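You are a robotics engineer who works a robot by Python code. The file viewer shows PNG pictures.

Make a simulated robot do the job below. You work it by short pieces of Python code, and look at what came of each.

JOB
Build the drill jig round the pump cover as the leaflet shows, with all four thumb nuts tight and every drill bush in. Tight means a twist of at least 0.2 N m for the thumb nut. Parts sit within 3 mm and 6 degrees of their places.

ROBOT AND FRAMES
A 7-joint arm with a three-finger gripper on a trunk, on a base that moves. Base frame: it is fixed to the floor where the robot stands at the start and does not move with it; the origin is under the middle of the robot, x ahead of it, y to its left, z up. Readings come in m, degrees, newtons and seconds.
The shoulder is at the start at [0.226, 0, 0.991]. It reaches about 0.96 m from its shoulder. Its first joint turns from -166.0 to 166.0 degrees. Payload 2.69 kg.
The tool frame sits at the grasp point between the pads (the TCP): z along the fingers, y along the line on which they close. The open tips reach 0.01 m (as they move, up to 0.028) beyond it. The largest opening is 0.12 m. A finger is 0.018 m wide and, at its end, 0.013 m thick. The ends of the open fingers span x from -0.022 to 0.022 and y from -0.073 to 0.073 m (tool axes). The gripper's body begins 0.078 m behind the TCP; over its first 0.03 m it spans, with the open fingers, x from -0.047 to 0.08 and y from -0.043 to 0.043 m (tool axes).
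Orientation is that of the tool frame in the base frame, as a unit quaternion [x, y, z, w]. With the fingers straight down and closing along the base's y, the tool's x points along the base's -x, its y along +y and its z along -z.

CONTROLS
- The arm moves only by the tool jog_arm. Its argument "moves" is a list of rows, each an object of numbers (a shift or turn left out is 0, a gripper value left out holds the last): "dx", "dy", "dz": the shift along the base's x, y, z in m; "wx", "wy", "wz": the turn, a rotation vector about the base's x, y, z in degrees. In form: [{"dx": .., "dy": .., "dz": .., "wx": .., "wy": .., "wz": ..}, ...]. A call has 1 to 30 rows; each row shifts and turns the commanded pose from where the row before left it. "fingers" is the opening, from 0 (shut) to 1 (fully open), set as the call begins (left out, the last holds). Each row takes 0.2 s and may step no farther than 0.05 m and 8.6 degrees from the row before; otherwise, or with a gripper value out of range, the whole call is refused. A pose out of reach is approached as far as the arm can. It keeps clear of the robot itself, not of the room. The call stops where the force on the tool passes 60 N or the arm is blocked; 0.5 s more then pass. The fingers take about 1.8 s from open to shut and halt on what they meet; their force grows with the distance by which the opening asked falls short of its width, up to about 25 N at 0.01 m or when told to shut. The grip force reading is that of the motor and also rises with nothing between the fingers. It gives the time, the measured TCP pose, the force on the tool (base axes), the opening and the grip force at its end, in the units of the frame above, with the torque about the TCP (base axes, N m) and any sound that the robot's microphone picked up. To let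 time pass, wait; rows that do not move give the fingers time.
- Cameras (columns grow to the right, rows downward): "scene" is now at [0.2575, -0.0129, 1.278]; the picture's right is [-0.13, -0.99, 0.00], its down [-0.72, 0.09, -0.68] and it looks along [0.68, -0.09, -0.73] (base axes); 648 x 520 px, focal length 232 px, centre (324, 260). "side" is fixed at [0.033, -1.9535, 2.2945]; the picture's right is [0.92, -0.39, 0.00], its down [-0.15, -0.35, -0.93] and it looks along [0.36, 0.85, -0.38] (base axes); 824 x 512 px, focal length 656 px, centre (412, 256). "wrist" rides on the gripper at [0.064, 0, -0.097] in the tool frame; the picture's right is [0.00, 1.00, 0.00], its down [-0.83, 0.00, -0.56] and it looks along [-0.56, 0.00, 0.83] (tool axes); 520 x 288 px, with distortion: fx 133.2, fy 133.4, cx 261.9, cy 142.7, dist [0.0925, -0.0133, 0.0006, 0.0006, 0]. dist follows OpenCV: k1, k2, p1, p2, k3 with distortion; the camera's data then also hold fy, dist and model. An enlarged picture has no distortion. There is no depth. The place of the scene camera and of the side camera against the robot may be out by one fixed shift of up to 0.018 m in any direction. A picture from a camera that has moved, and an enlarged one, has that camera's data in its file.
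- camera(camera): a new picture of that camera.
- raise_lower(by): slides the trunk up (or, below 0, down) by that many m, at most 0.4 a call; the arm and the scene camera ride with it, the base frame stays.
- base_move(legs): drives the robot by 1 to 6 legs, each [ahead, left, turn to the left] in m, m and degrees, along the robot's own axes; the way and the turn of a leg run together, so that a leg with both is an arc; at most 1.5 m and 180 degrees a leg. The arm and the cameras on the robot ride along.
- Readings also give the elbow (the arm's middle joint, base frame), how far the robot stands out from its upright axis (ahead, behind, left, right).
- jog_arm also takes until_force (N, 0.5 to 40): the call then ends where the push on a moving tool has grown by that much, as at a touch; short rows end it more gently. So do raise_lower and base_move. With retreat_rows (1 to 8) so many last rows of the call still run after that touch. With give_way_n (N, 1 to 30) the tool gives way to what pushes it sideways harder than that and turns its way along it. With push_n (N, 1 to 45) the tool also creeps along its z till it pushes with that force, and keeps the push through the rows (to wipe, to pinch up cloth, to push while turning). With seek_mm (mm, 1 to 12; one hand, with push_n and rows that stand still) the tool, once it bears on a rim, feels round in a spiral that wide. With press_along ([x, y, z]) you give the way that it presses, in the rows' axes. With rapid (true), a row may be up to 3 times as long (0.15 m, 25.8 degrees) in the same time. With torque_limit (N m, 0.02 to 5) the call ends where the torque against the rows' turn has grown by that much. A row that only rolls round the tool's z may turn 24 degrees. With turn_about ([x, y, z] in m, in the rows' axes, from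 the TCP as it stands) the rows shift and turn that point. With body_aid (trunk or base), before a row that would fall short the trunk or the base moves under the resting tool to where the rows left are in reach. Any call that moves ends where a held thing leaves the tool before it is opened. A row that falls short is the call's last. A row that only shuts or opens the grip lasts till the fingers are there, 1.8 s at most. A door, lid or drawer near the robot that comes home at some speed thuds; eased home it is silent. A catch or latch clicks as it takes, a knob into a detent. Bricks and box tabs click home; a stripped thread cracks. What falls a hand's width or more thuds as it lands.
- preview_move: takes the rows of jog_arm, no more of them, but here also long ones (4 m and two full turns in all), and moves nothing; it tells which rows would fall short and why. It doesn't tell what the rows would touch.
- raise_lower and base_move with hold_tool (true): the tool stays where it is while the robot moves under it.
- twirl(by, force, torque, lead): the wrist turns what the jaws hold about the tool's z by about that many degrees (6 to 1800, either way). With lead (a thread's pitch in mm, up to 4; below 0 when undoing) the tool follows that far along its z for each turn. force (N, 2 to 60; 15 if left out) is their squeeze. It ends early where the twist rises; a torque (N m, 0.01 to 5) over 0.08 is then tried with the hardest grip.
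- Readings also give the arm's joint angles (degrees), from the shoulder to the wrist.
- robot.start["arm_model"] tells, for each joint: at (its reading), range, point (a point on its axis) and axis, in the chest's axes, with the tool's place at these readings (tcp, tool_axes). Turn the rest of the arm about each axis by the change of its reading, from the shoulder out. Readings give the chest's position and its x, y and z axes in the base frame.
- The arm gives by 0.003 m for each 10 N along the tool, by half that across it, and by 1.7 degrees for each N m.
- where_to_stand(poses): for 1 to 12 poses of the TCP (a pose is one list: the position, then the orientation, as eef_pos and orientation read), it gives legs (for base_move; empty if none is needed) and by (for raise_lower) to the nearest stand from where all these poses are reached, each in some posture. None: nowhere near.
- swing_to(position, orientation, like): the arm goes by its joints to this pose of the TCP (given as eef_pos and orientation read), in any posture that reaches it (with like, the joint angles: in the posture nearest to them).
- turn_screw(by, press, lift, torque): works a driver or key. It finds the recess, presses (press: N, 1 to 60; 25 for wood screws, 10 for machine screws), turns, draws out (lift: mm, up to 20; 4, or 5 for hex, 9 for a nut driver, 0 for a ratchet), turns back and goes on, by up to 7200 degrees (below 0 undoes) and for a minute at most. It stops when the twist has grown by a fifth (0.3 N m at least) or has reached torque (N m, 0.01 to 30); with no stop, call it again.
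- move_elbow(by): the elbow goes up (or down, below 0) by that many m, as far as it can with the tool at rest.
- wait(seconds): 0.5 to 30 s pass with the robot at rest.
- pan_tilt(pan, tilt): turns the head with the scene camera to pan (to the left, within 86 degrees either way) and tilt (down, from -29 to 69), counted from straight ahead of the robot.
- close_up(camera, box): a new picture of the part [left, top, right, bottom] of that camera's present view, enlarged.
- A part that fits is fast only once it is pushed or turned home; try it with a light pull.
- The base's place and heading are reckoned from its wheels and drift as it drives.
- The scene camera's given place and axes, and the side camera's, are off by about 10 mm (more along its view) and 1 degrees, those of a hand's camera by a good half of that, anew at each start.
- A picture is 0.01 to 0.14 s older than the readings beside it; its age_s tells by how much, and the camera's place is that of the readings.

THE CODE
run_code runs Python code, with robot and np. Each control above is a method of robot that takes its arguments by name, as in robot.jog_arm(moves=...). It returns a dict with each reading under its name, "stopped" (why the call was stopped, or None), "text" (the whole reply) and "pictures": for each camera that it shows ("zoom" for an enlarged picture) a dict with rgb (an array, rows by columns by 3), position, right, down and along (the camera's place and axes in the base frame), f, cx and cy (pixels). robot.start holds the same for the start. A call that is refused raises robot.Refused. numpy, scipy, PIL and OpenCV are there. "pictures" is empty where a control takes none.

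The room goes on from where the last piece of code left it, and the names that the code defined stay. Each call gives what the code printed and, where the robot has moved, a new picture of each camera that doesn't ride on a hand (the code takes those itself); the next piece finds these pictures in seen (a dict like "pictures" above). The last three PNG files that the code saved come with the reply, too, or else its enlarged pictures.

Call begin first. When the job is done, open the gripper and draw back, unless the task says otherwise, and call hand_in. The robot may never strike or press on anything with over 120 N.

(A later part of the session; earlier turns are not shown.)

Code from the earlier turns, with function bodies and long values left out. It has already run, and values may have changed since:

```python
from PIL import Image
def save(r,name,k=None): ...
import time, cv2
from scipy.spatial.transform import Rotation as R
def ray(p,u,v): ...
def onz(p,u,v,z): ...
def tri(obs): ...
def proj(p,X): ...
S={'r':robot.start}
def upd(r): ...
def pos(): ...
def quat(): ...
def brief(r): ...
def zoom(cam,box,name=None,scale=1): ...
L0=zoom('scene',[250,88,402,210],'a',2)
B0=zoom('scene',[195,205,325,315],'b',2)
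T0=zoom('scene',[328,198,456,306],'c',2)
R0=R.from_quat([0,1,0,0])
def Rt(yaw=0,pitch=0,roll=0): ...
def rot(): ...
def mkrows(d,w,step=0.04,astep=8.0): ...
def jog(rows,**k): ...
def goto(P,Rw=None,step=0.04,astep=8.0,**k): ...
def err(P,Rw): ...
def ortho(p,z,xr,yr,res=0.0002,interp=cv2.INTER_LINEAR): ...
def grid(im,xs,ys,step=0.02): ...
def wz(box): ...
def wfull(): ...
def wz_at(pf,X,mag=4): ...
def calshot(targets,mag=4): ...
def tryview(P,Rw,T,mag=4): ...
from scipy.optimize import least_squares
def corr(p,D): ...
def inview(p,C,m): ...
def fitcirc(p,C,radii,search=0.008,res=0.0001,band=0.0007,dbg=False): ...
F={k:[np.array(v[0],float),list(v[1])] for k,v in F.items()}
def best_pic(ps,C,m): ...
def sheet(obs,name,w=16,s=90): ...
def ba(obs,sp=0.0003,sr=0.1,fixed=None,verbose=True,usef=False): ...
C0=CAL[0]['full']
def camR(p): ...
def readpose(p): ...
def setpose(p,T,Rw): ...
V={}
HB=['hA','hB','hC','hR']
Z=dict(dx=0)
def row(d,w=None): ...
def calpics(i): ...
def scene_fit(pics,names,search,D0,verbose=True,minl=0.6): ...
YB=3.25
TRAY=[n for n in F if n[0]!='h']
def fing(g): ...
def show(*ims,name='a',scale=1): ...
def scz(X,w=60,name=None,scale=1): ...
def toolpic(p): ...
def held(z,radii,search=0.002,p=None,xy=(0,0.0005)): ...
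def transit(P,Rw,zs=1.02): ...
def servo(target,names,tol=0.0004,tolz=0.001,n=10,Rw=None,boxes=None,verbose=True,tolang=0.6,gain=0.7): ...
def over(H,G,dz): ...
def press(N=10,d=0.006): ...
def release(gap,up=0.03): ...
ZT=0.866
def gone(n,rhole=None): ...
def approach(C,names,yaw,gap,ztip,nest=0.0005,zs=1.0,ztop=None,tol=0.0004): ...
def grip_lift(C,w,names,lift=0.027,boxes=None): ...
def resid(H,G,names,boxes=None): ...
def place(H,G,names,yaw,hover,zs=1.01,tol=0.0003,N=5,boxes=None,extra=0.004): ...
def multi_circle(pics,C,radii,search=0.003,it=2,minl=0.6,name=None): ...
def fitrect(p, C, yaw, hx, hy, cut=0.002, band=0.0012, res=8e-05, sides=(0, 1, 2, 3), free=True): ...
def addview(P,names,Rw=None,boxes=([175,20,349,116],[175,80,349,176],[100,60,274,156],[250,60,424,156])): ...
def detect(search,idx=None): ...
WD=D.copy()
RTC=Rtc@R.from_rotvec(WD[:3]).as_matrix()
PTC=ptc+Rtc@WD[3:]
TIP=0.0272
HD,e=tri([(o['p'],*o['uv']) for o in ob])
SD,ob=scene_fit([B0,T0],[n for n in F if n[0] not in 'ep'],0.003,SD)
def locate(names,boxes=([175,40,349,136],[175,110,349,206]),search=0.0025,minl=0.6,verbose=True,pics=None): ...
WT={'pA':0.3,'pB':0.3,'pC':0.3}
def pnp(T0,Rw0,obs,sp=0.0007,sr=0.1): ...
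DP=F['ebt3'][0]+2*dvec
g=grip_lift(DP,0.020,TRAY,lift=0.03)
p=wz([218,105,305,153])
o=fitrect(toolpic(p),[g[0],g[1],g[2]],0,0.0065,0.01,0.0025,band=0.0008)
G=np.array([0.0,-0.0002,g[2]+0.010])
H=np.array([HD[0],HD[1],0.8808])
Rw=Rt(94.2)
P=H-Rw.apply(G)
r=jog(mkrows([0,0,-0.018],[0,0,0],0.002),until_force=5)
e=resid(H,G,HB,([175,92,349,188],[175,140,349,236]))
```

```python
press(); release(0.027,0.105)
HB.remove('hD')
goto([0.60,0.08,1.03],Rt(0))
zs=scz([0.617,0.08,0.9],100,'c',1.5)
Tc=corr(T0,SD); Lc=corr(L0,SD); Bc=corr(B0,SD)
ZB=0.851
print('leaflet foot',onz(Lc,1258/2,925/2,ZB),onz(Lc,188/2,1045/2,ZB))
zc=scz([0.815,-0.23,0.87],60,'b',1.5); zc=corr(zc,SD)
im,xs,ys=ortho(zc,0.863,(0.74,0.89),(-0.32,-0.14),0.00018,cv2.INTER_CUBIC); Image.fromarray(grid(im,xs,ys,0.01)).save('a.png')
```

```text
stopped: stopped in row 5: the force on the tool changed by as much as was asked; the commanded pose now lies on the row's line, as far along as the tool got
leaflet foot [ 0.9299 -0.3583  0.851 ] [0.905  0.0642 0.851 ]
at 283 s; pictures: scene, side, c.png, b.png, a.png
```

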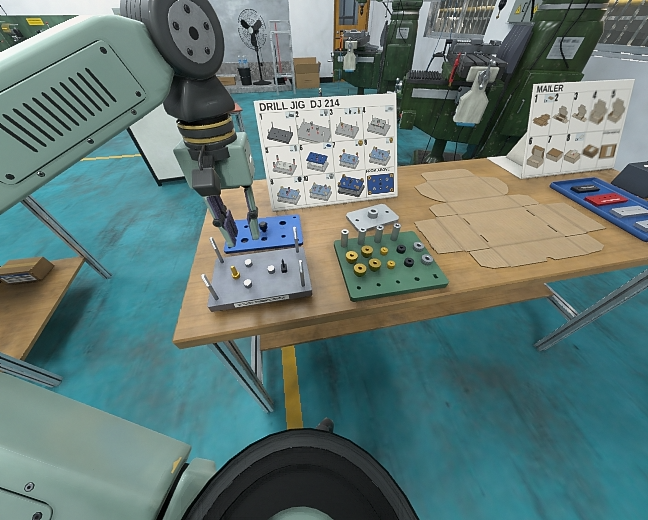

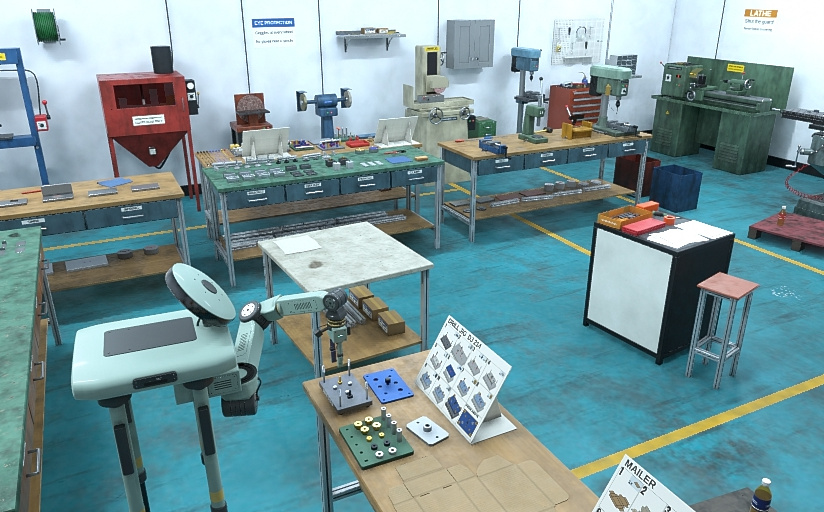

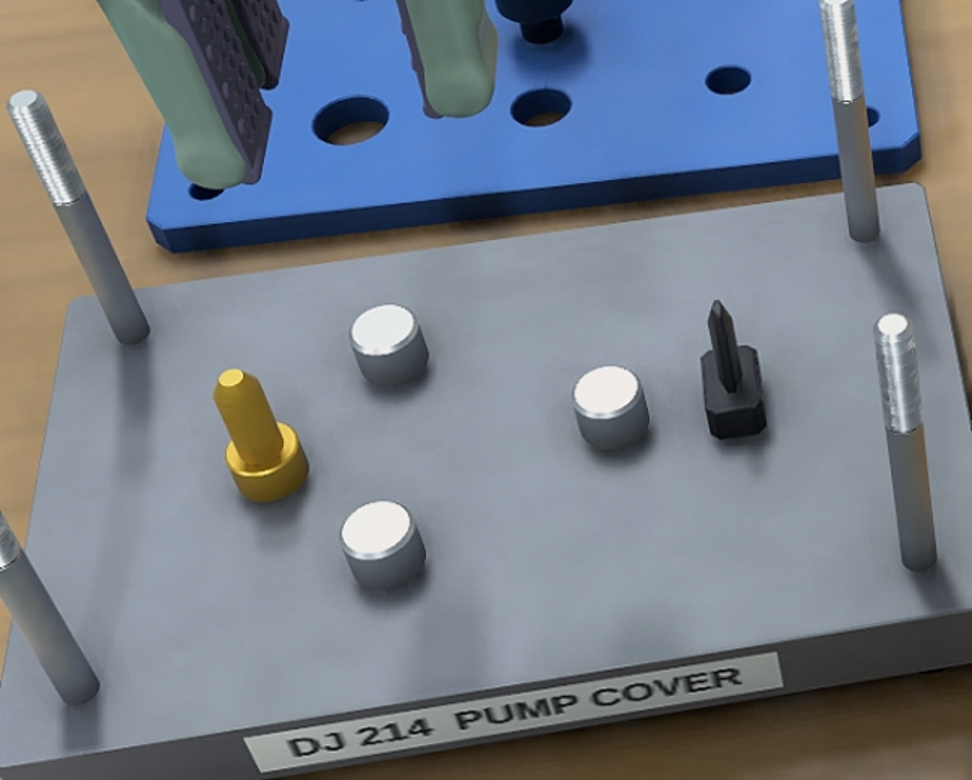

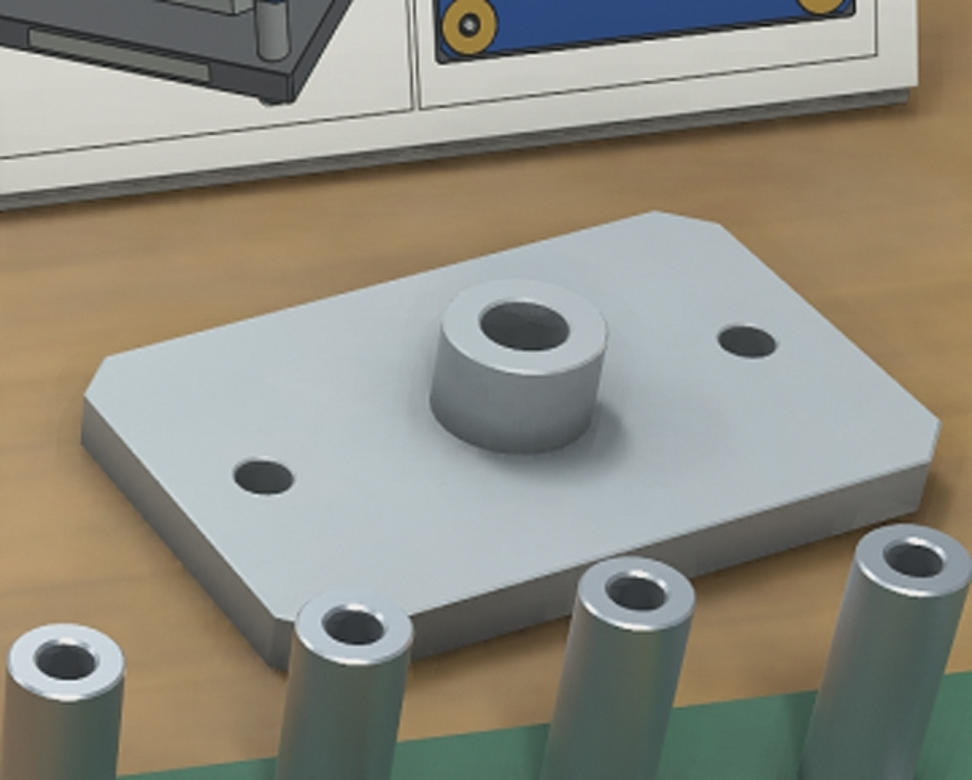

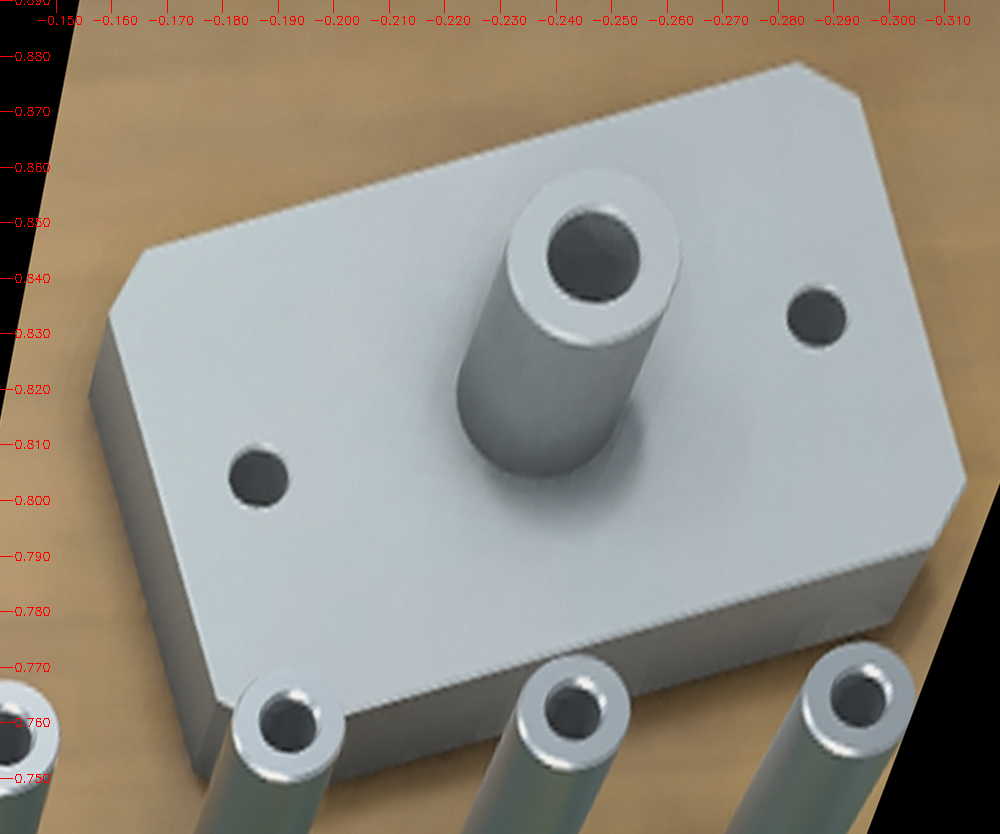

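```python
def takeviews(views,targets,mag=4):
    out=[]
    for P,Rw in views:
        goto(P,Rw); upd(robot.wait(seconds=0.5)); pf=wfull(); pc=corr(pf,WD)
        zs=[]
        for X in targets:
            if not inview(pc,X,0.004): continue
            if any(inview(corr(z,WD),X,0.02) for z in zs): continue
            zs.append(wz_at(pc,X,mag))
        out.append(dict(full=pf,zs=zs))
    return out
def survey(views,new,known,search=0.004,minl=0.65,name=None,links=None,rounds=2):
    poses=[readpose(v['full']) for v in views]; cur=list(poses)
    for rnd in range(rounds):
        obs=[]
        for i,v in enumerate(views):
            ps=[setpose(p,*cur[i]) for p in v['zs']]
            for n in list(new)+list(known):
                C,rad=F[n]; p=best_pic(ps,C,max(rad)+0.001)
                if p is None: continue
                o=fitcirc(p,C,rad,search if (rnd==0 and n in new) else (0.0025 if rnd==0 else 0.0012),res=0.00012,dbg=True)
                if o is None or o['inl']<minl: continue
                o.update(i=i,n=n,w=WT.get(n,1),xy=np.array([(o['uv'][0]-p['cx'])/p['f'],(o['uv'][1]-p['cy'])/p['f']])); obs.append(o)
        names=list(new)+list(known); ii=np.array([o['i'] for o in obs]); nn=np.array([names.index(o['n']) for o in obs]); xy=np.array([o['xy'] for o in obs]); w=np.array([o['w'] for o in obs])[:,None]
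        X0=np.array([F[n][0] for n in names]); Ts=np.array([p[0] for p in poses]); Rs=np.array([p[1] for p in poses]); k=len(new)
        def un(x):
            X=X0.copy(); X[:k]+=x[:3*k].reshape(-1,3); E=x[3*k:].reshape(-1,6); return X,E,Ts+E[:,3:],R.from_rotvec(E[:,:3]).as_matrix()@Rs
        def res(x):
            X,E,T,Rw=un(x); v=np.einsum('nji,nj->ni',(Rw@RTC)[ii],X[nn]-(T+Rw@PTC)[ii]); return (v[:,:2]/v[:,2:]-xy)*v[:,2:]
        def pri(x):
            X,E,T,Rw=un(x); ex=links(dict(zip(names,X))) if links else []
            return np.r_[(E[:,:3]/np.radians(0.08)).ravel(),(E[:,3:]/0.0006).ravel(),x[:3*k]/0.01,ex]
        def fun(x):
            e=(res(x)*w).ravel()/0.00008; return np.r_[np.sign(e)*np.sqrt(4*np.log1p(e*e/4)),pri(x)]
        s=least_squares(lambda x:np.r_[(res(x)*w).ravel()/0.0004,pri(x)],np.zeros(3*k+6*len(views)),x_scale=0.001,loss='soft_l1')
        s=least_squares(fun,s.x,x_scale=0.001)
        X,E,T,Rw=un(s.x); cur=list(zip(T,Rw)); e=np.linalg.norm(res(s.x),axis=1)
        for j,n in enumerate(new):
            F[n][0]=X[j]; rr=[o['r'] for o,ee in zip(obs,e) if o['n']==n and ee<0.0003]
            if rr: F[n][1]=list(np.median(rr,0))
    for n in names:
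        ee=[round(float(x)*1000,2) for o,x in zip(obs,e) if o['n']==n]
        if ee or n in new: print(n,(F[n][0]*1000).round(2),(np.array(F[n][1])*2000).round(2),ee)
    for v,c in zip(views,cur): v['pose']=c
    if name: sheet(obs,name,w=10,s=110)
    return obs
F['cH']=[np.array([0.8185,-0.237,0.881]),[0.0145,0.0083]]; F['cL']=[np.array([0.804,-0.1865,0.863]),[0.0053]]; F['cR']=[np.array([0.833,-0.287,0.863]),[0.0053]]
COV=['cH','cL','cR']
jog([Z],fingers=fing(0.1))
SPS=['sp1','sp2','sp3','sp4']
VC=takeviews([([0.72,-0.23,1.0],Rt(0)),([0.78,-0.20,0.99],Rt(-30)),([0.79,-0.29,0.99],Rt(60)),([0.81,-0.237,0.97],Rt(16)),([0.79,-0.237,0.96],Rt(16))],[F[n][0] for n in COV+SPS])
ob=survey(VC,COV,SPS+['mb2','lb2','sb2'],name='a')
d=F['cL'][0]-F['cR'][0]; print(np.linalg.norm(d),np.degrees(np.arctan2(-d[0],d[1])),(F['cL'][0]+F['cR'][0])/2)
```

```text
cH [ 819.06 -236.9   879.83] [29.23 15.97] [0.01, 0.02, 0.02, 0.01, 0.02]
cL [ 804.84 -186.77  862.08] [10.66] [0.02, 0.01, 0.01, 0.03, 0.06]
cR [ 833.34 -286.99  861.96] [10.54] [0.02, 0.02, 0.0, 0.02, 0.03]
sp1 [ 698.62 -125.92  912.28] [17.36  9.08] [0.04, 0.02, 0.02]
sp2 [ 700.48 -170.95  912.21] [17.6   9.07] [0.05, 0.05, 0.02]
sp3 [ 702.38 -215.98  912.13] [17.62  9.13] [0.08, 0.13]
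sp4 [ 704.26 -261.02  912.07] [17.71  8.91] [0.11, 0.1, 0.02]
mb2 [ 658.12 -262.96  878.04] [21.28  8.  ] [0.02]
lb2 [ 660.15 -308.96  878.19] [25.4  11.17] [0.06]
sb2 [ 656.26 -217.93  878.21] [17.42  5.38] [0.04]
0.10419036857260075 15.869511576691625 [ 0.8191 -0.2369  0.862 ]
at 295 s; pictures: scene, side, a.png
```

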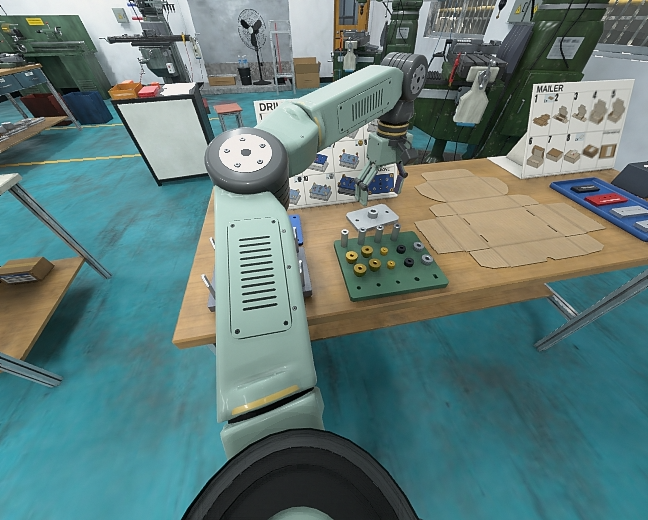

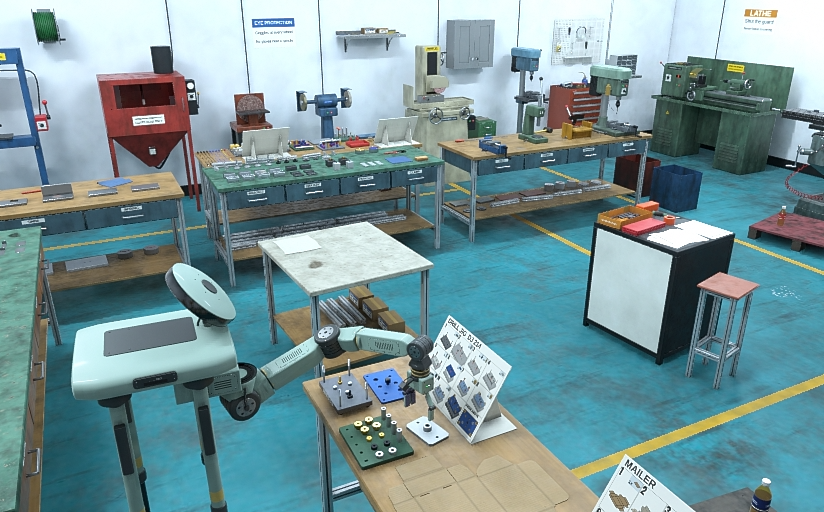

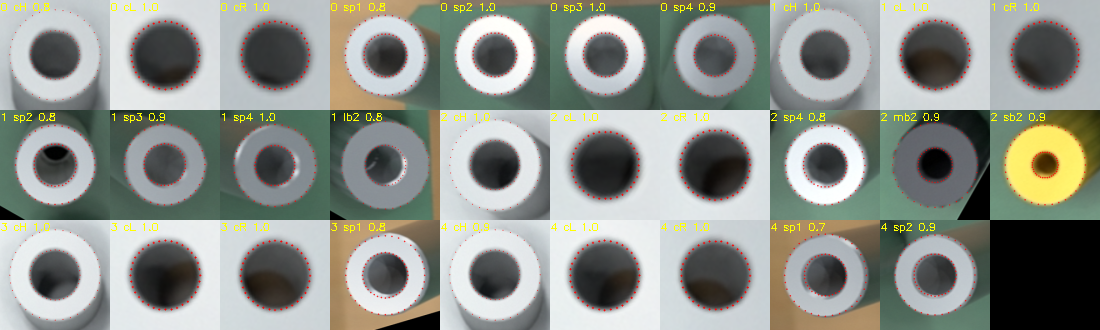

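```python
BC=(F['hR'][0]+HD)/2; print(BC)
def loc(u,v,z,c=None,yaw=None):
    c=BC if c is None else c; a=np.radians(YB if yaw is None else yaw)
    return np.array([c[0]+u*np.cos(a)-v*np.sin(a),c[1]+u*np.sin(a)+v*np.cos(a),z])
ST={'sFL':(-1,1),'sBL':(1,1),'sBR':(1,-1),'sFR':(-1,-1)}
for n,(a,b) in ST.items(): F[n]=[loc(a*0.053,b*0.088,0.9545),[0.003]]
STN=list(ST)
goto([0.72,-0.2,1.04],Rt(0))
tg=[F[n][0] for n in STN+HB]
VS=takeviews([([0.60,0.08,1.05],Rt(0)),([0.58,0.13,1.02],Rt(-25)),([0.66,0.08,1.02],Rt(0)),([0.58,0.02,1.02],Rt(30)),([0.62,0.02,1.03],Rt(90)),([0.62,0.13,1.03],Rt(90)),([0.66,0.08,1.04],Rt(180)),([0.60,0.08,1.02],Rt(180))],tg,mag=5)
ob=survey(VS,STN+['pR'],['pA','pB','pC'],search=0.003,name='a')
for n in STN:
    d=F[n][0]-BC; a=np.radians(YB); print(n,d[0]*np.cos(a)+d[1]*np.sin(a),-d[0]*np.sin(a)+d[1]*np.cos(a))
```

```text
[0.6185 0.0786 0.8804]
sFL [561.72 163.39 954.98] [5.57] [0.05, 0.03, 0.01, 0.02, 0.01]
sBL [665.27 169.3  954.94] [5.56] [0.06, 0.02, 0.03, 0.04, 0.02, 0.03]
sBR [675.32  -5.87 954.86] [5.57] [0.06, 0.03, 0.03, 0.02, 0.02, 0.01]
sFR [571.76 -11.84 954.88] [5.59] [0.04, 0.03, 0.02]
pR [615.34 130.69 913.98] [5.08] [0.03, 0.05, 0.01, 0.01, 0.07, 0.0, 0.06, 0.02]
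pA [587.11 102.88 893.27] [14.45] [0.26, 0.18, 0.16, 0.32, 0.32, 0.27, 0.23, 0.18]
pB [647.01 106.32 893.18] [14.3] [0.2, 0.31, 0.27, 0.16, 0.11, 0.25, 0.22, 0.26]
pC [619.97  54.69 893.  ] [14.2] [0.07, 0.16, 0.14, 0.05, 0.14, 0.07, 0.03]
sFL -0.05190828072289805 0.08782422877141835
sBL 0.051805959646184244 0.08785570001159451
sBR 0.05191342052334681 -0.08760824393815757
sFR -0.05182544627256573 -0.0876903357732226
at 313 s; pictures: scene, side, a.png
```

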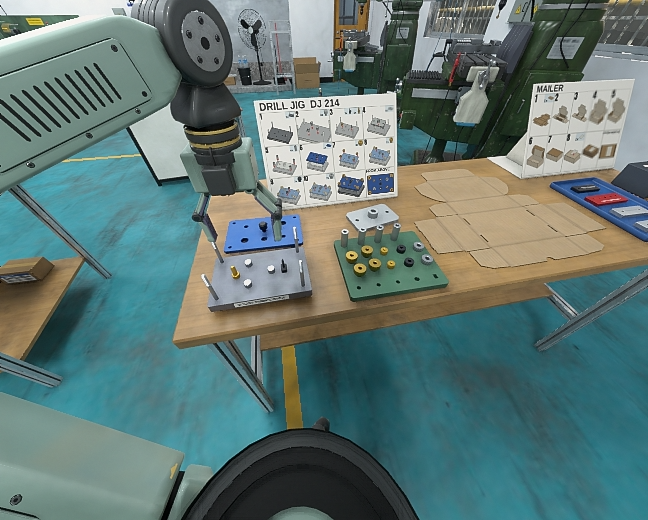

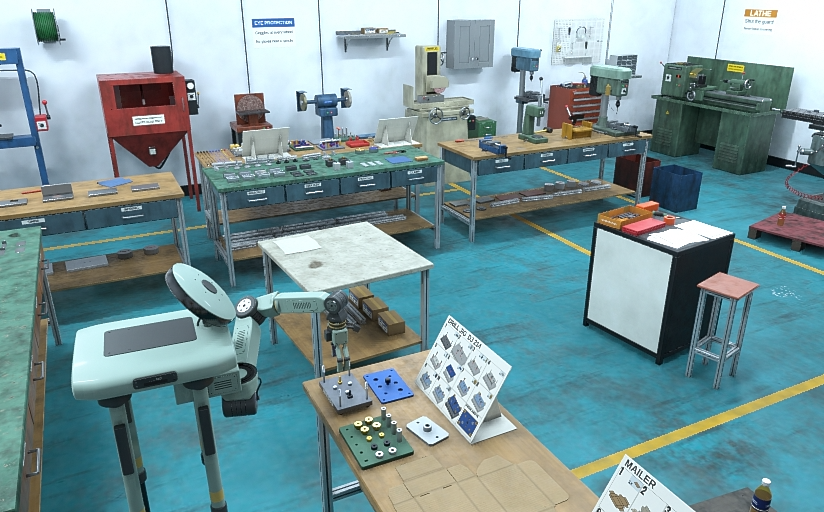

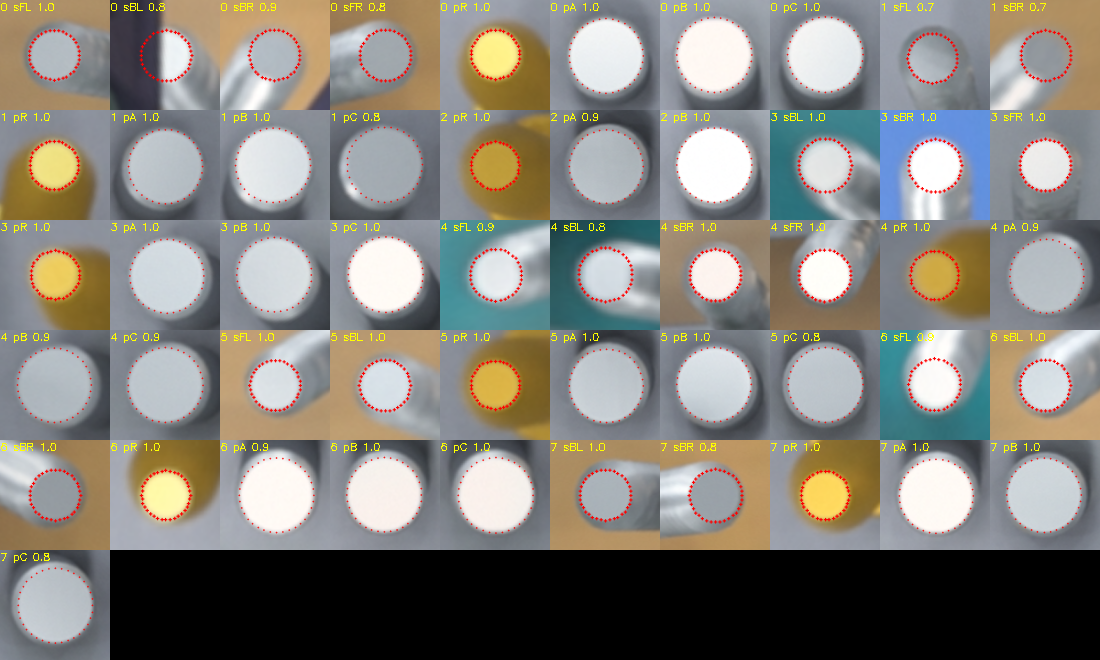

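```python
BC=np.mean([F[n][0] for n in STN],0); print(BC)
for n,(a,b) in ST.items(): F[n][0]=loc(a*0.052,b*0.088,0.9548)
C=F['cH'][0].copy(); YC=15.87
goto([0.66,0.0,1.04],Rt(105.9))
jog([Z],fingers=fing(0.045))
e=approach(C,COV,90+YC,0.042,0.862+0.002,nest=0.0002,zs=1.02,tol=0.0004)
show(V['ps'][0],name='b',scale=2)
```

```text
[0.6185 0.0787 0.9549]
servo [  1.3   1.4 -18.3]/2 [0.3 0.7 1.7]/2 w [0.25 0.47 0.27] ['cH', 'cL']
servo [-0.1  1.4 -2.8]/2 [-0.3  1.  -0.9]/2 [ 0.8  0.7 -0.6]/2 [-0.3 -0.7  0.7]/2 [-0.3  1.  -1. ]/2 [-0.4 -0.   0.3]/2 [-0.4  0.   0.5]/2 w [0.31 0.46 0.26] ['cH', 'cL']
at 326 s; pictures: scene, side, b.png
```

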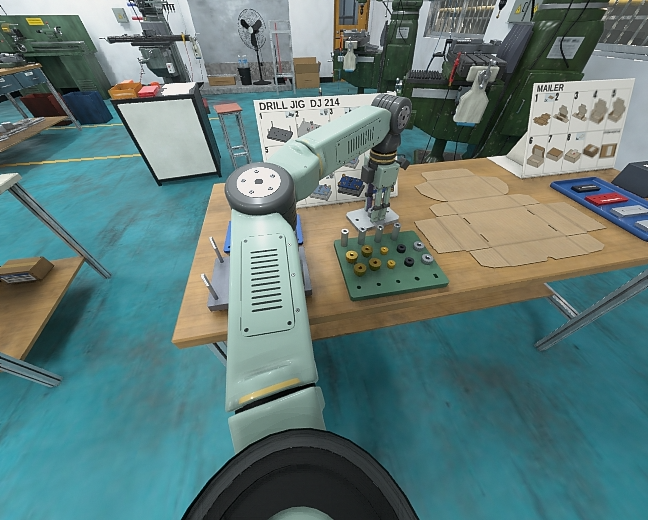

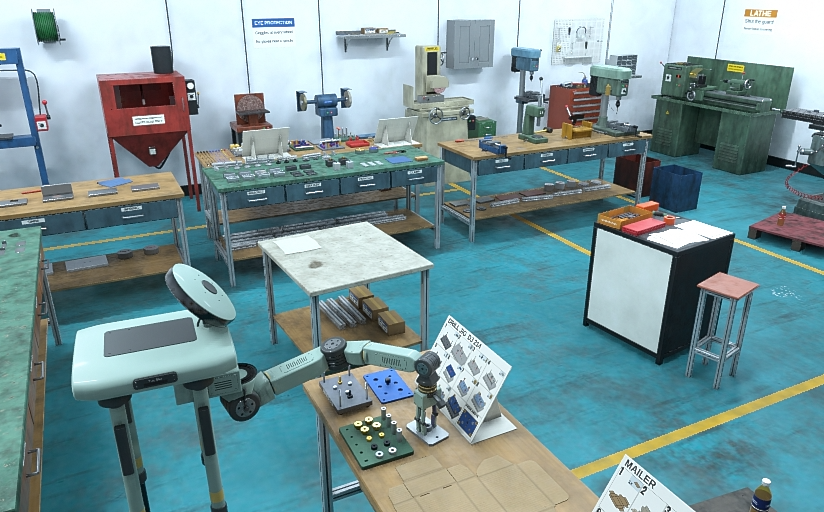

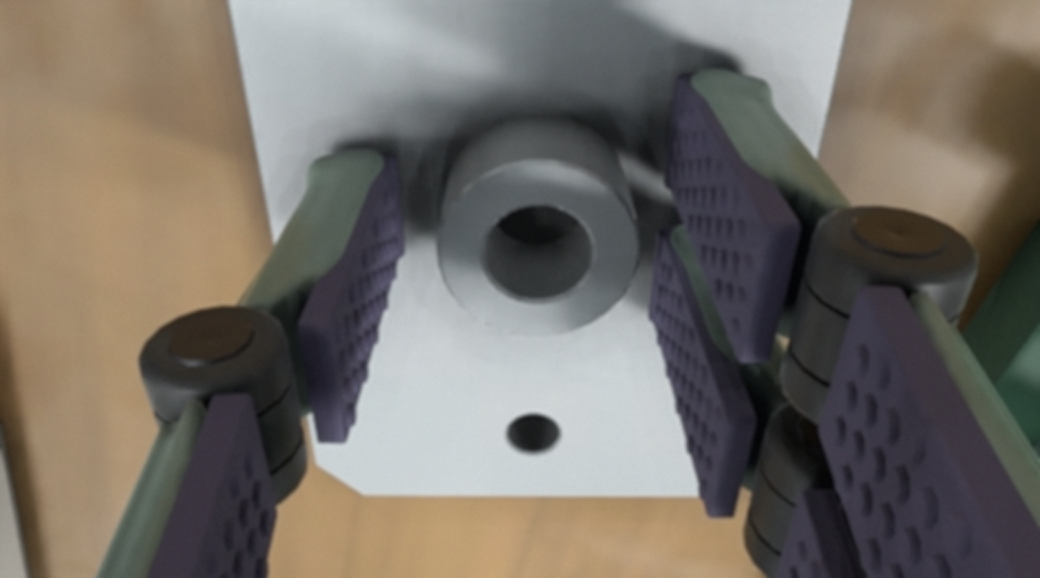

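```python
BXC=([175,20,349,116],[175,92,349,188])
r=jog([Z],fingers=fing(0.027)); r=jog([Z,Z,Z],fingers=0); brief(r)
locate(COV,BXC); Tg,Rg=V['T'].copy(),V['R'].copy()
r=jog([row([0,0,0.003])]*4+[Z,Z]); brief(r)
r=jog([row([0,0,0.01])]*3+[Z,Z]); brief(r)
def inhand(names,Tg,Rg,boxes,sr=1.0,sp=0.001):
    # pose of the tool relative to the object's mapped (rest) frame
    ps=[wz(b) for b in boxes]; T,Rw=Tg,Rg
    for s in (0.003,0.0012):
        qs=[setpose(p,T,Rw) for p in ps]; obs=[]
        for n in names:
            C,rad=F[n]; p=best_pic(qs,C,max(rad)+0.001)
            if p is None: continue
            o=fitcirc(p,C,rad,s,res=0.0001,dbg=True)
            if o is None or o['inl']<0.6: continue
            o.update(n=n,xy=np.array([(o['uv'][0]-p['cx'])/p['f'],(o['uv'][1]-p['cy'])/p['f']])); obs.append(o)
        T,Rw,e=pnp(Tg,Rg,obs,sp,sr)
    print('inhand shift',((T-Tg)*1000).round(2),'turn',R.from_matrix(Rw@Rg.T).as_rotvec(degrees=True).round(2),{o['n']:round(float(x)*1000,2) for o,x in zip(obs,e)})
    V['ih']=ps; V['ihobs']=obs
    return T,Rw
Th,Rh=inhand(COV,Tg,Rg,BXC)
print({n:(Rh.T@(F[n][0]-Th)*1000).round(2) for n in COV})
show(*V['ih'],name='a',scale=1.5)
```

```text
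t 328.0 pos [0.8187, -0.2356, 0.8904] q [0.798, -0.603, 0.004, 0.0] F [-0.8, -0.2, -0.3] M [0.0, -0.12, 0.0] gap 0.0277 grip 24.5 stopped None
vis [ 818.7201 -236.9322  890.586 ] vis-read [ 0.11  0.1  -0.44] ang [ -0.64  -0.02 105.82] {'cH': 0.03, 'cL': 0.04, 'cR': 0.07}
t 329.3 pos [0.8193, -0.2343, 0.9032] q [0.796, -0.605, 0.004, 0.001] F [-0.1, 0.5, -4.2] M [0.03, 0.04, 0.02] gap 0.0277 grip 24.5 stopped None
t 330.4 pos [0.8181, -0.2328, 0.9317] q [0.797, -0.604, 0.004, 0.0] F [-0.3, 0.0, -4.3] M [-0.01, 0.01, 0.01] gap 0.0277 grip 24.4 stopped None
inhand shift [ 0.   -0.23  0.36] turn [-0.04 -0.18  0.08] {'cH': 0.0, 'cL': 0.0, 'cR': 0.0}
{'cH': array([-0.25, -0.3 , 11.12]), 'cL': array([-52.53,  -0.2 ,  28.4 ]), 'cR': array([51.66, -0.15, 29.46])}
at 330 s; pictures: scene, side, a.png
```

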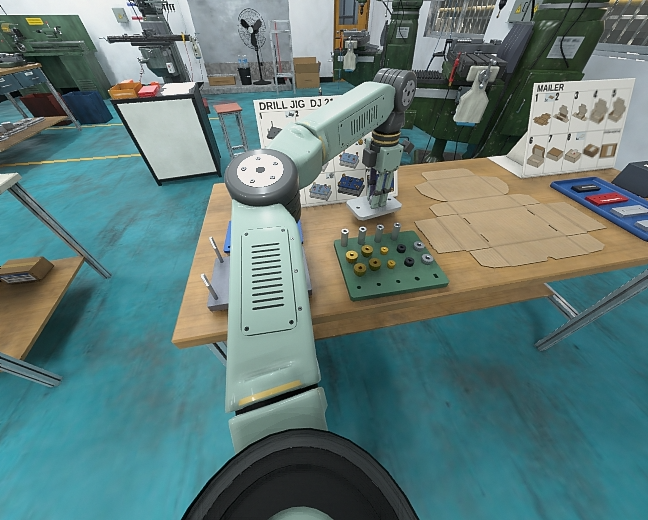

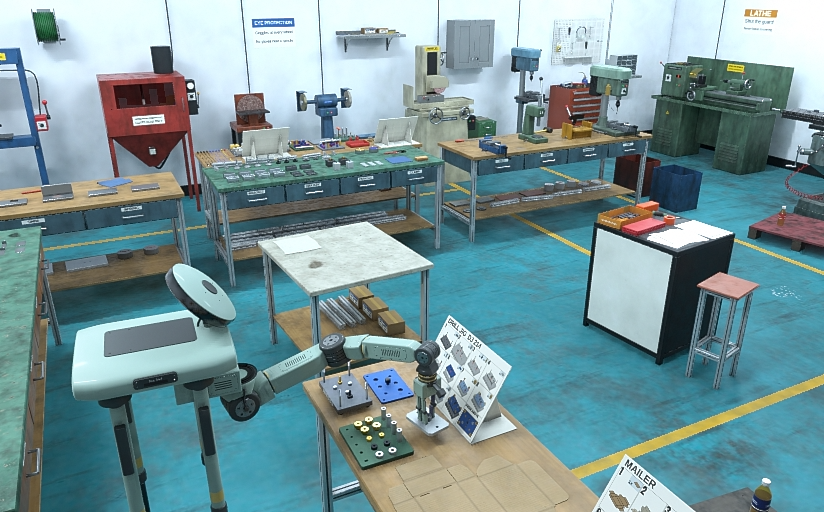

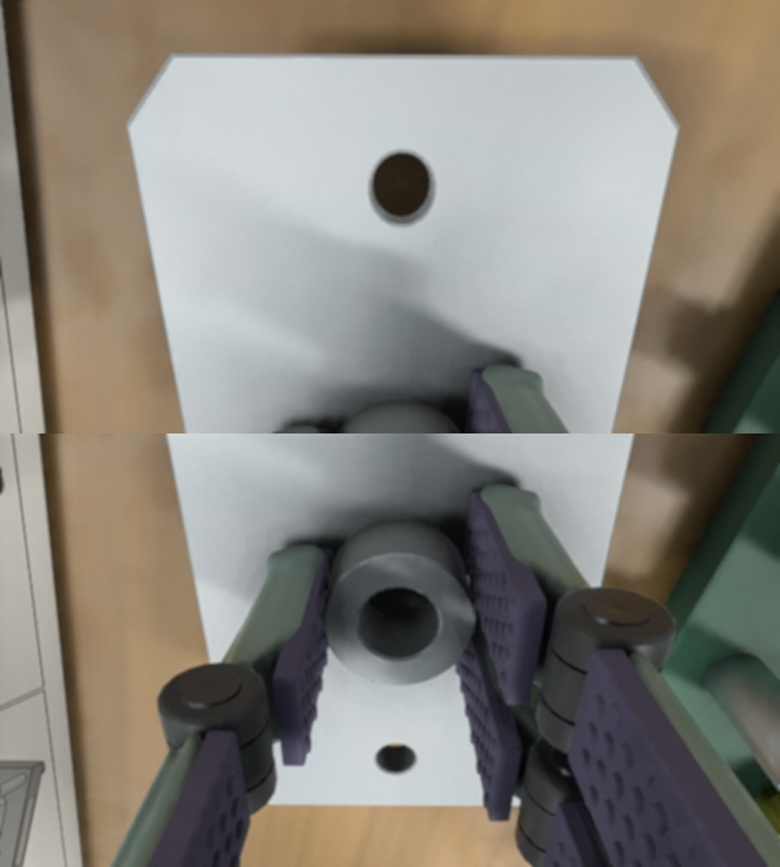

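```python
PF=dict(C0); 
def autoboxes(names,mag=4,maxn=3,margin=0.012):
    pc=setpose(PF,pos(),rot().as_matrix()); w=520/mag; h=288/mag; out=[]; cs=[]
    for n in names:
        X=F[n][0]
        if not inview(pc,X,0.004): continue
        u,v=proj(pc,X)
        if any(abs(u-a)<w*0.3 and abs(v-b)<h*0.25 for a,b in cs): continue
        u=np.clip(u,w/2,520-w/2); v=np.clip(v,h/2,288-h/2); cs.append((u,v)); out.append([u-w/2,v-h/2,u+w/2,v+h/2])
    return out[:maxn]
Dz=R.from_euler('z',YB-YC,degrees=True); cc=(F['cL'][0]+F['cR'][0])/2
Rw=Dz*R.from_matrix(Rh); G=Rh.T@(cc-Th); H=np.array([BC[0],BC[1],0.905]); print(G,(Rw*R0.inv()).as_euler('xyz',degrees=True))
P=H-Rw.apply(G)
transit(P+[0,0,0.045],Rw,1.035); brief(S['r'])
bx=autoboxes(STN,maxn=4); print(bx)
locate(STN,bx)
show(wfull(),name='a',scale=2); show(*V['ps'],name='b'); zs=scz(H,100,'c',1.5)
```

```text
[-0.0004 -0.0002  0.0289] [-0.514   0.5224 93.2741]
t 335.1 pos [0.6191, 0.0786, 0.9817] q [0.727, -0.686, 0.007, 0.0] F [1.0, 0.0, -3.6] M [-0.02, -0.02, 0.0] gap 0.0277 grip 24.0 stopped None
[[np.float64(237.36779211160092), np.float64(149.65834703970629), np.float64(367.3677921116009), np.float64(221.65834703970629)], [np.float64(160.07369325553208), np.float64(148.7357287975918), np.float64(290.0736932555321), np.float64(220.7357287975918)]]
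vis [617.9693  77.9082 981.0365] vis-read [0. 0. 0.] ang [-1.08  0.01 93.42] {}
at 335 s; pictures: scene, side, a.png, b.png, c.png
```

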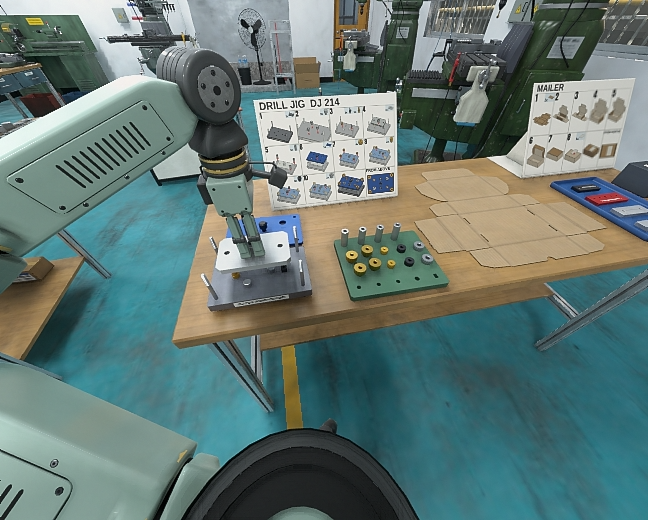

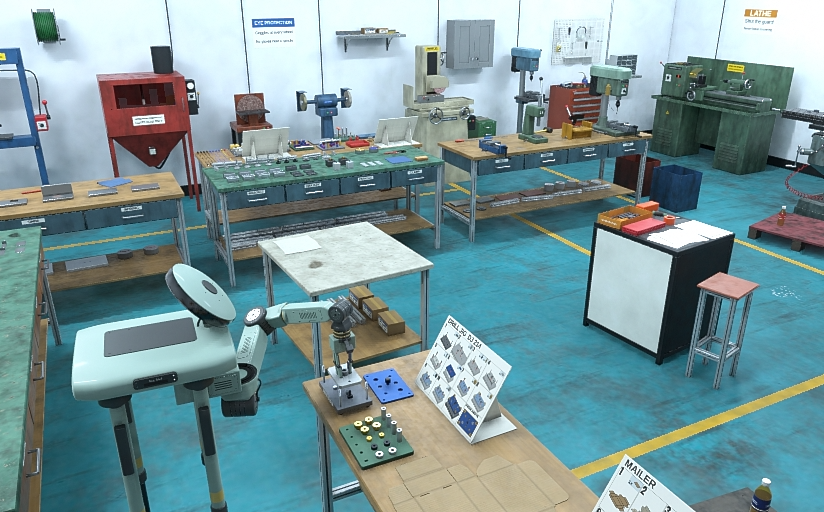

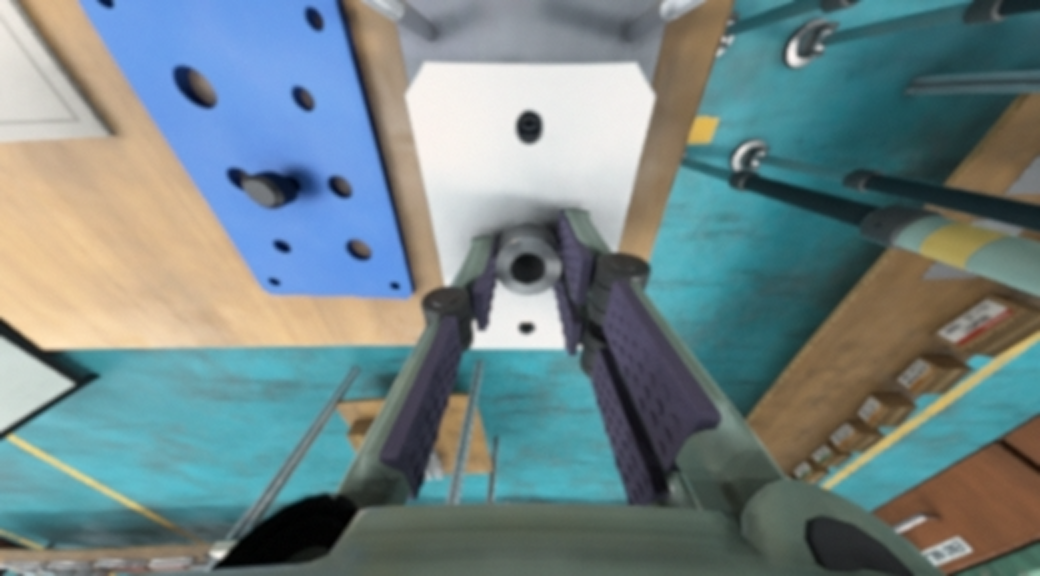

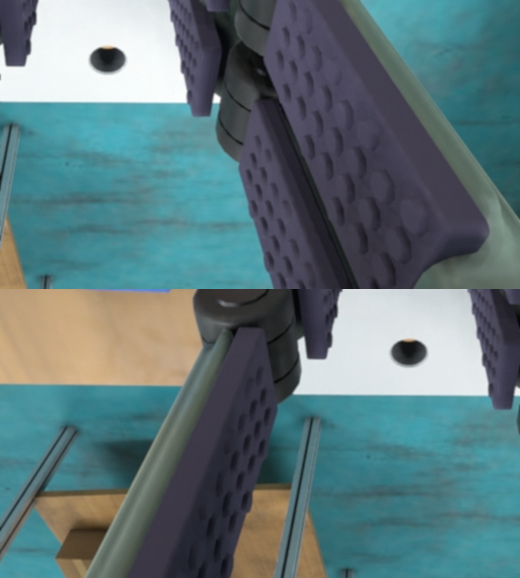

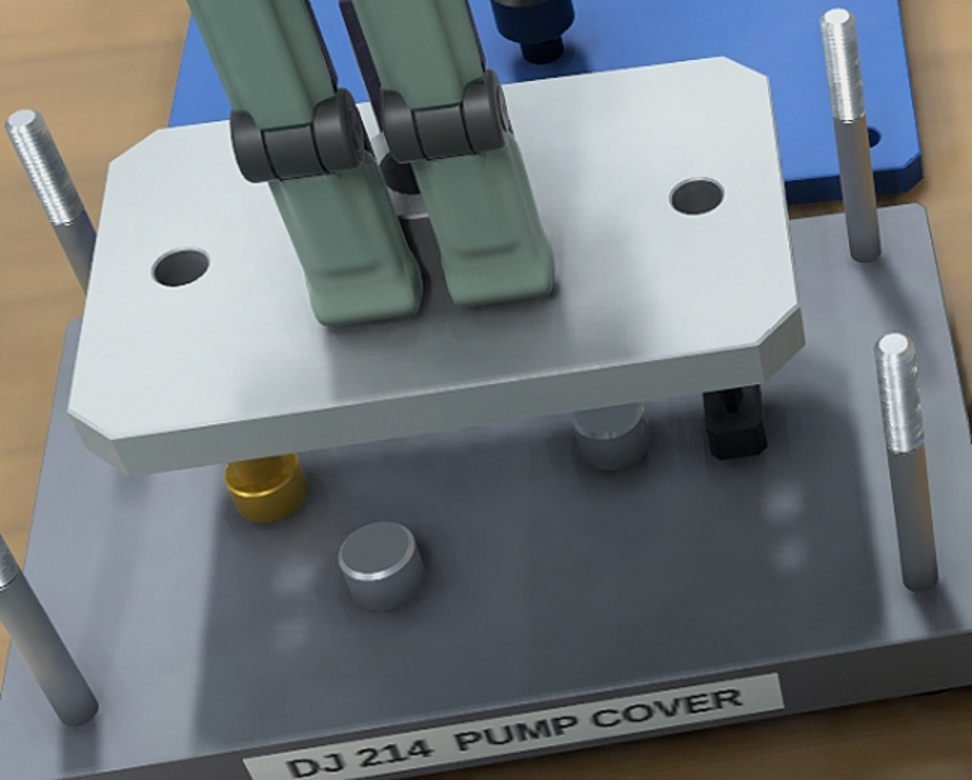

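```python
def scene_ref(box,names,search=0.003,minl=0.55):
    p0=zoom('scene',box); p=corr(p0,SD); obs=[]
    for n in names:
        C,rad=F[n]
        if not inview(p,C,max(rad)+0.001): continue
        o=fitcirc(p,C,rad,search,res=0.00012,dbg=True)
        if o and o['inl']>minl: o['n']=n; obs.append(o)
    def res(d): return np.array([(proj(corr(p0,SD+d),F[o['n']][0])-o['uv'])/p0['f']*0.5 for o in obs])
    if not obs: return p,[]
    s=least_squares(lambda d:np.r_[res(d).ravel()/0.00015,d[:3]/0.0015,d[3:]/0.0008],np.zeros(6),loss='soft_l1',x_scale=0.001)
    return corr(p0,SD+s.x),{o['n']:round(float(e)*1000,2) for o,e in zip(obs,np.linalg.norm(res(s.x),axis=1))}
SBOX=[196,215,316,311]
def cover_err():
    p,info=scene_ref(SBOX,STN+['pA'])
    T,Rm=pos(),rot().as_matrix(); out=[]
    for n in ('cL','cR'):
        X=T+Rm@(Rh.T@(F[n][0]-Th)); o=fitcirc(p,X,F[n][1],0.004,res=0.00012); out.append(o['X'])
    c=(out[0]+out[1])/2; d=out[0]-out[1]; yaw=np.degrees(np.arctan2(-d[0],d[1]))
    print(info,'centre err',((c-H)*1000).round(2),'yaw err',round(yaw-YB,2),'len',round(np.linalg.norm(d)*1000,2)); V['sp']=p
    return c-H,yaw-YB
e,ya=cover_err()
r=jog(mkrows([-e[0],-e[1],0.0255-e[2]],[0.3,-0.3,-ya],0.005)+[Z],until_force=4); brief(r)
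e,ya=cover_err()
p=wz([225,42,305,86]); show(p,name='a',scale=1.5); show(V['sp'],name='b',scale=1.5)
```

```text
{'sFL': 0.06, 'sBL': 0.11, 'sBR': 0.17, 'sFR': 0.16, 'pA': 0.28} centre err [-0.12 -1.13 47.77] yaw err 0.28 len 103.72
t 336.5 pos [0.6187, 0.0766, 0.9597] q [0.728, -0.686, 0.004, -0.004] F [0.5, -0.2, -3.8] M [0.0, -0.02, 0.03] gap 0.0277 grip 24.2 stopped None
{'sFL': 0.06, 'sBL': 0.1, 'sBR': 0.16, 'sFR': 0.17, 'pA': 0.24} centre err [ 1.59 -1.81 25.77] yaw err 0.32 len 103.75
at 337 s; pictures: scene, side, a.png, b.png
```

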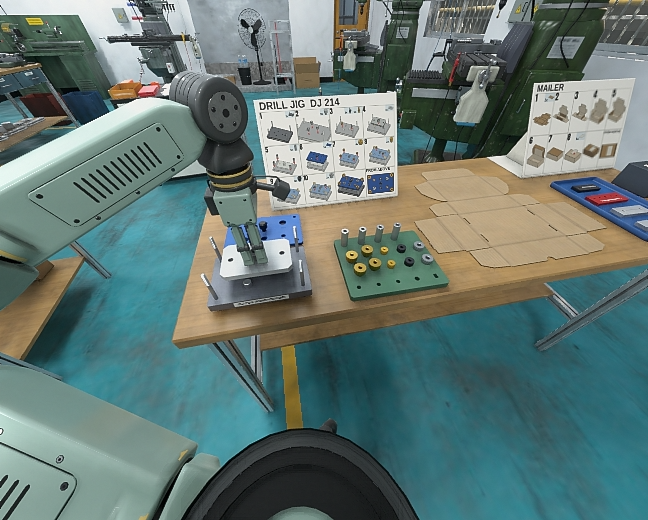

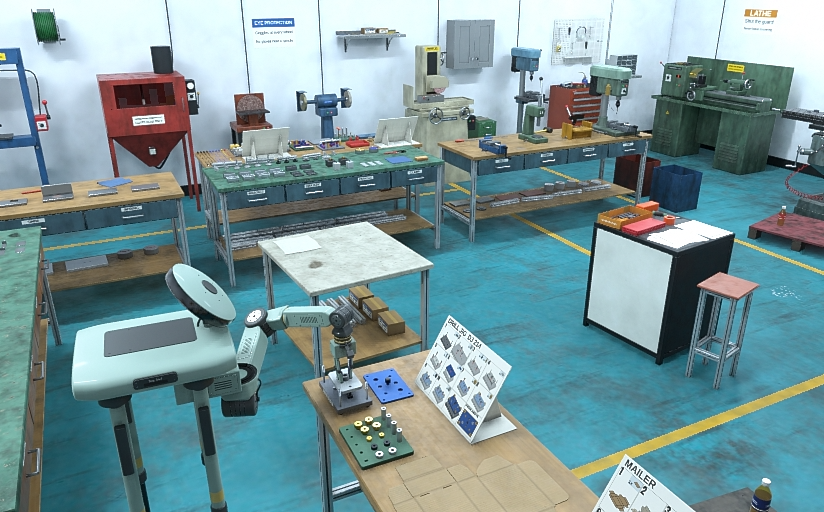

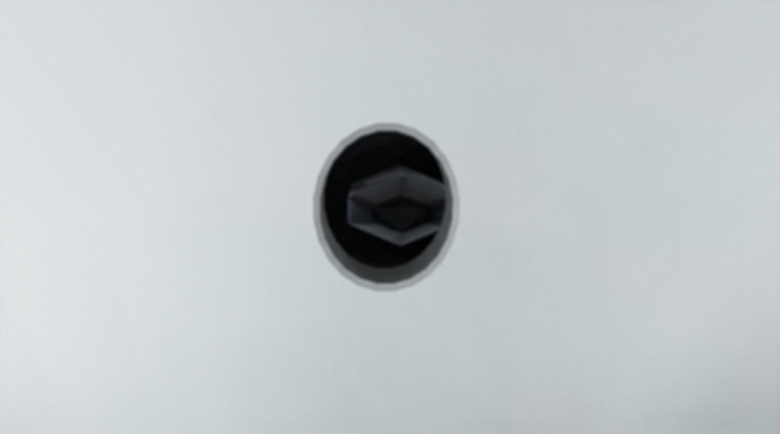

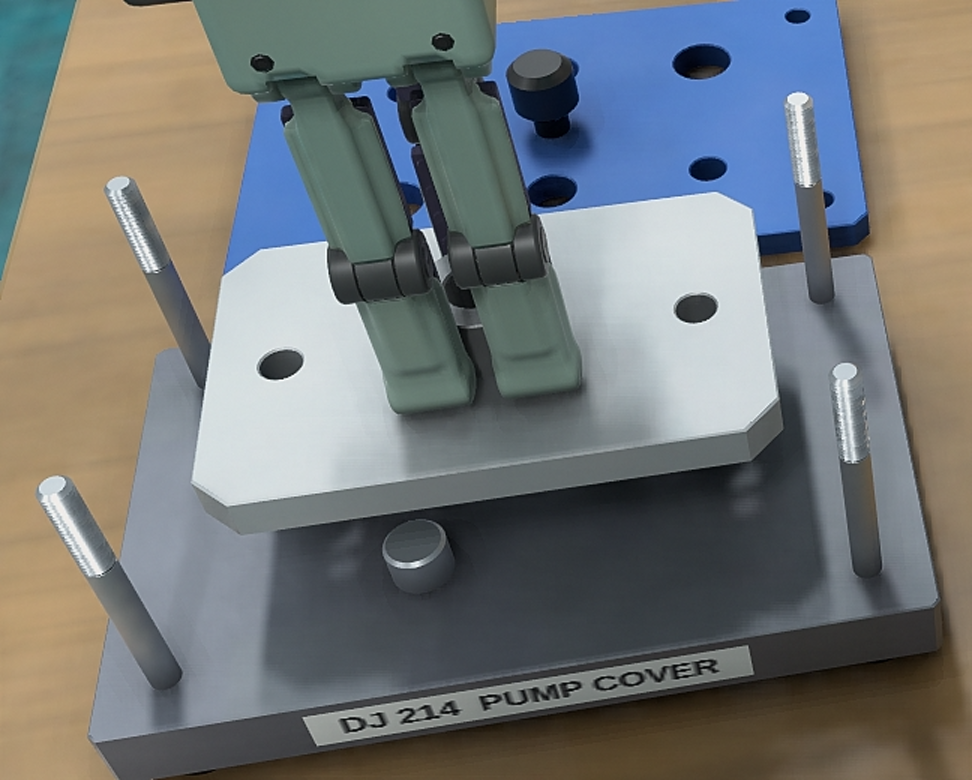

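```python
for i in range(8):
    if np.hypot(*e[:2])<0.0005 and abs(ya)<0.3: break
    jog([row([-0.7*e[0],-0.7*e[1],0],[0,0,-ya*0.8 if abs(ya)>0.2 else 0]),Z]); e,ya=cover_err()
p=wz([225,42,305,86]); show(p,name='a',scale=1.5)
r=jog(mkrows([0,0,-e[2]-0.004],[0,0,0],0.002),until_force=7); brief(r)
e,ya=cover_err(); show(V['sp'],name='b',scale=1.5)
```

```text
{'sFL': 0.06, 'sBL': 0.09, 'sBR': 0.16, 'sFR': 0.16, 'pA': 0.25} centre err [ 1.78 -0.14 25.57] yaw err -0.3 len 104.06
{'sFL': 0.06, 'sBL': 0.09, 'sBR': 0.15, 'sFR': 0.17, 'pA': 0.23} centre err [ 0.45 -0.97 24.77] yaw err -0.24 len 104.03
{'sFL': 0.05, 'sBL': 0.08, 'sBR': 0.16, 'sFR': 0.16, 'pA': 0.26} centre err [ 0.91  0.13 24.17] yaw err 0.28 len 104.14
{'sFL': 0.05, 'sBL': 0.09, 'sBR': 0.17, 'sFR': 0.16, 'pA': 0.28} centre err [ 1.83  0.38 23.97] yaw err 0.26 len 104.34
{'sFL': 0.06, 'sBL': 0.09, 'sBR': 0.18, 'sFR': 0.16, 'pA': 0.23} centre err [-1.48  0.22 25.17] yaw err -0.3 len 104.0
{'sFL': 0.06, 'sBL': 0.09, 'sBR': 0.17, 'sFR': 0.15, 'pA': 0.21} centre err [-1.39 -0.7  24.67] yaw err 0.09 len 103.97
{'sFL': 0.06, 'sBL': 0.09, 'sBR': 0.16, 'sFR': 0.15, 'pA': 0.22} centre err [ 0.08  0.24 23.97] yaw err 0.16 len 104.05
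t 343.4 pos [0.6172, 0.0796, 0.9325] q [0.728, -0.686, 0.005, -0.002] F [0.3, 1.2, 0.8] M [-0.03, 0.06, 0.03] gap 0.0277 grip 24.4 stopped None
{'sFL': 0.15, 'sBL': 0.05, 'sBR': 0.15, 'sFR': 0.11} centre err [ 0.66  0.21 -1.43] yaw err 0.21 len 104.3
at 343 s; pictures: scene, side, a.png, b.png
```

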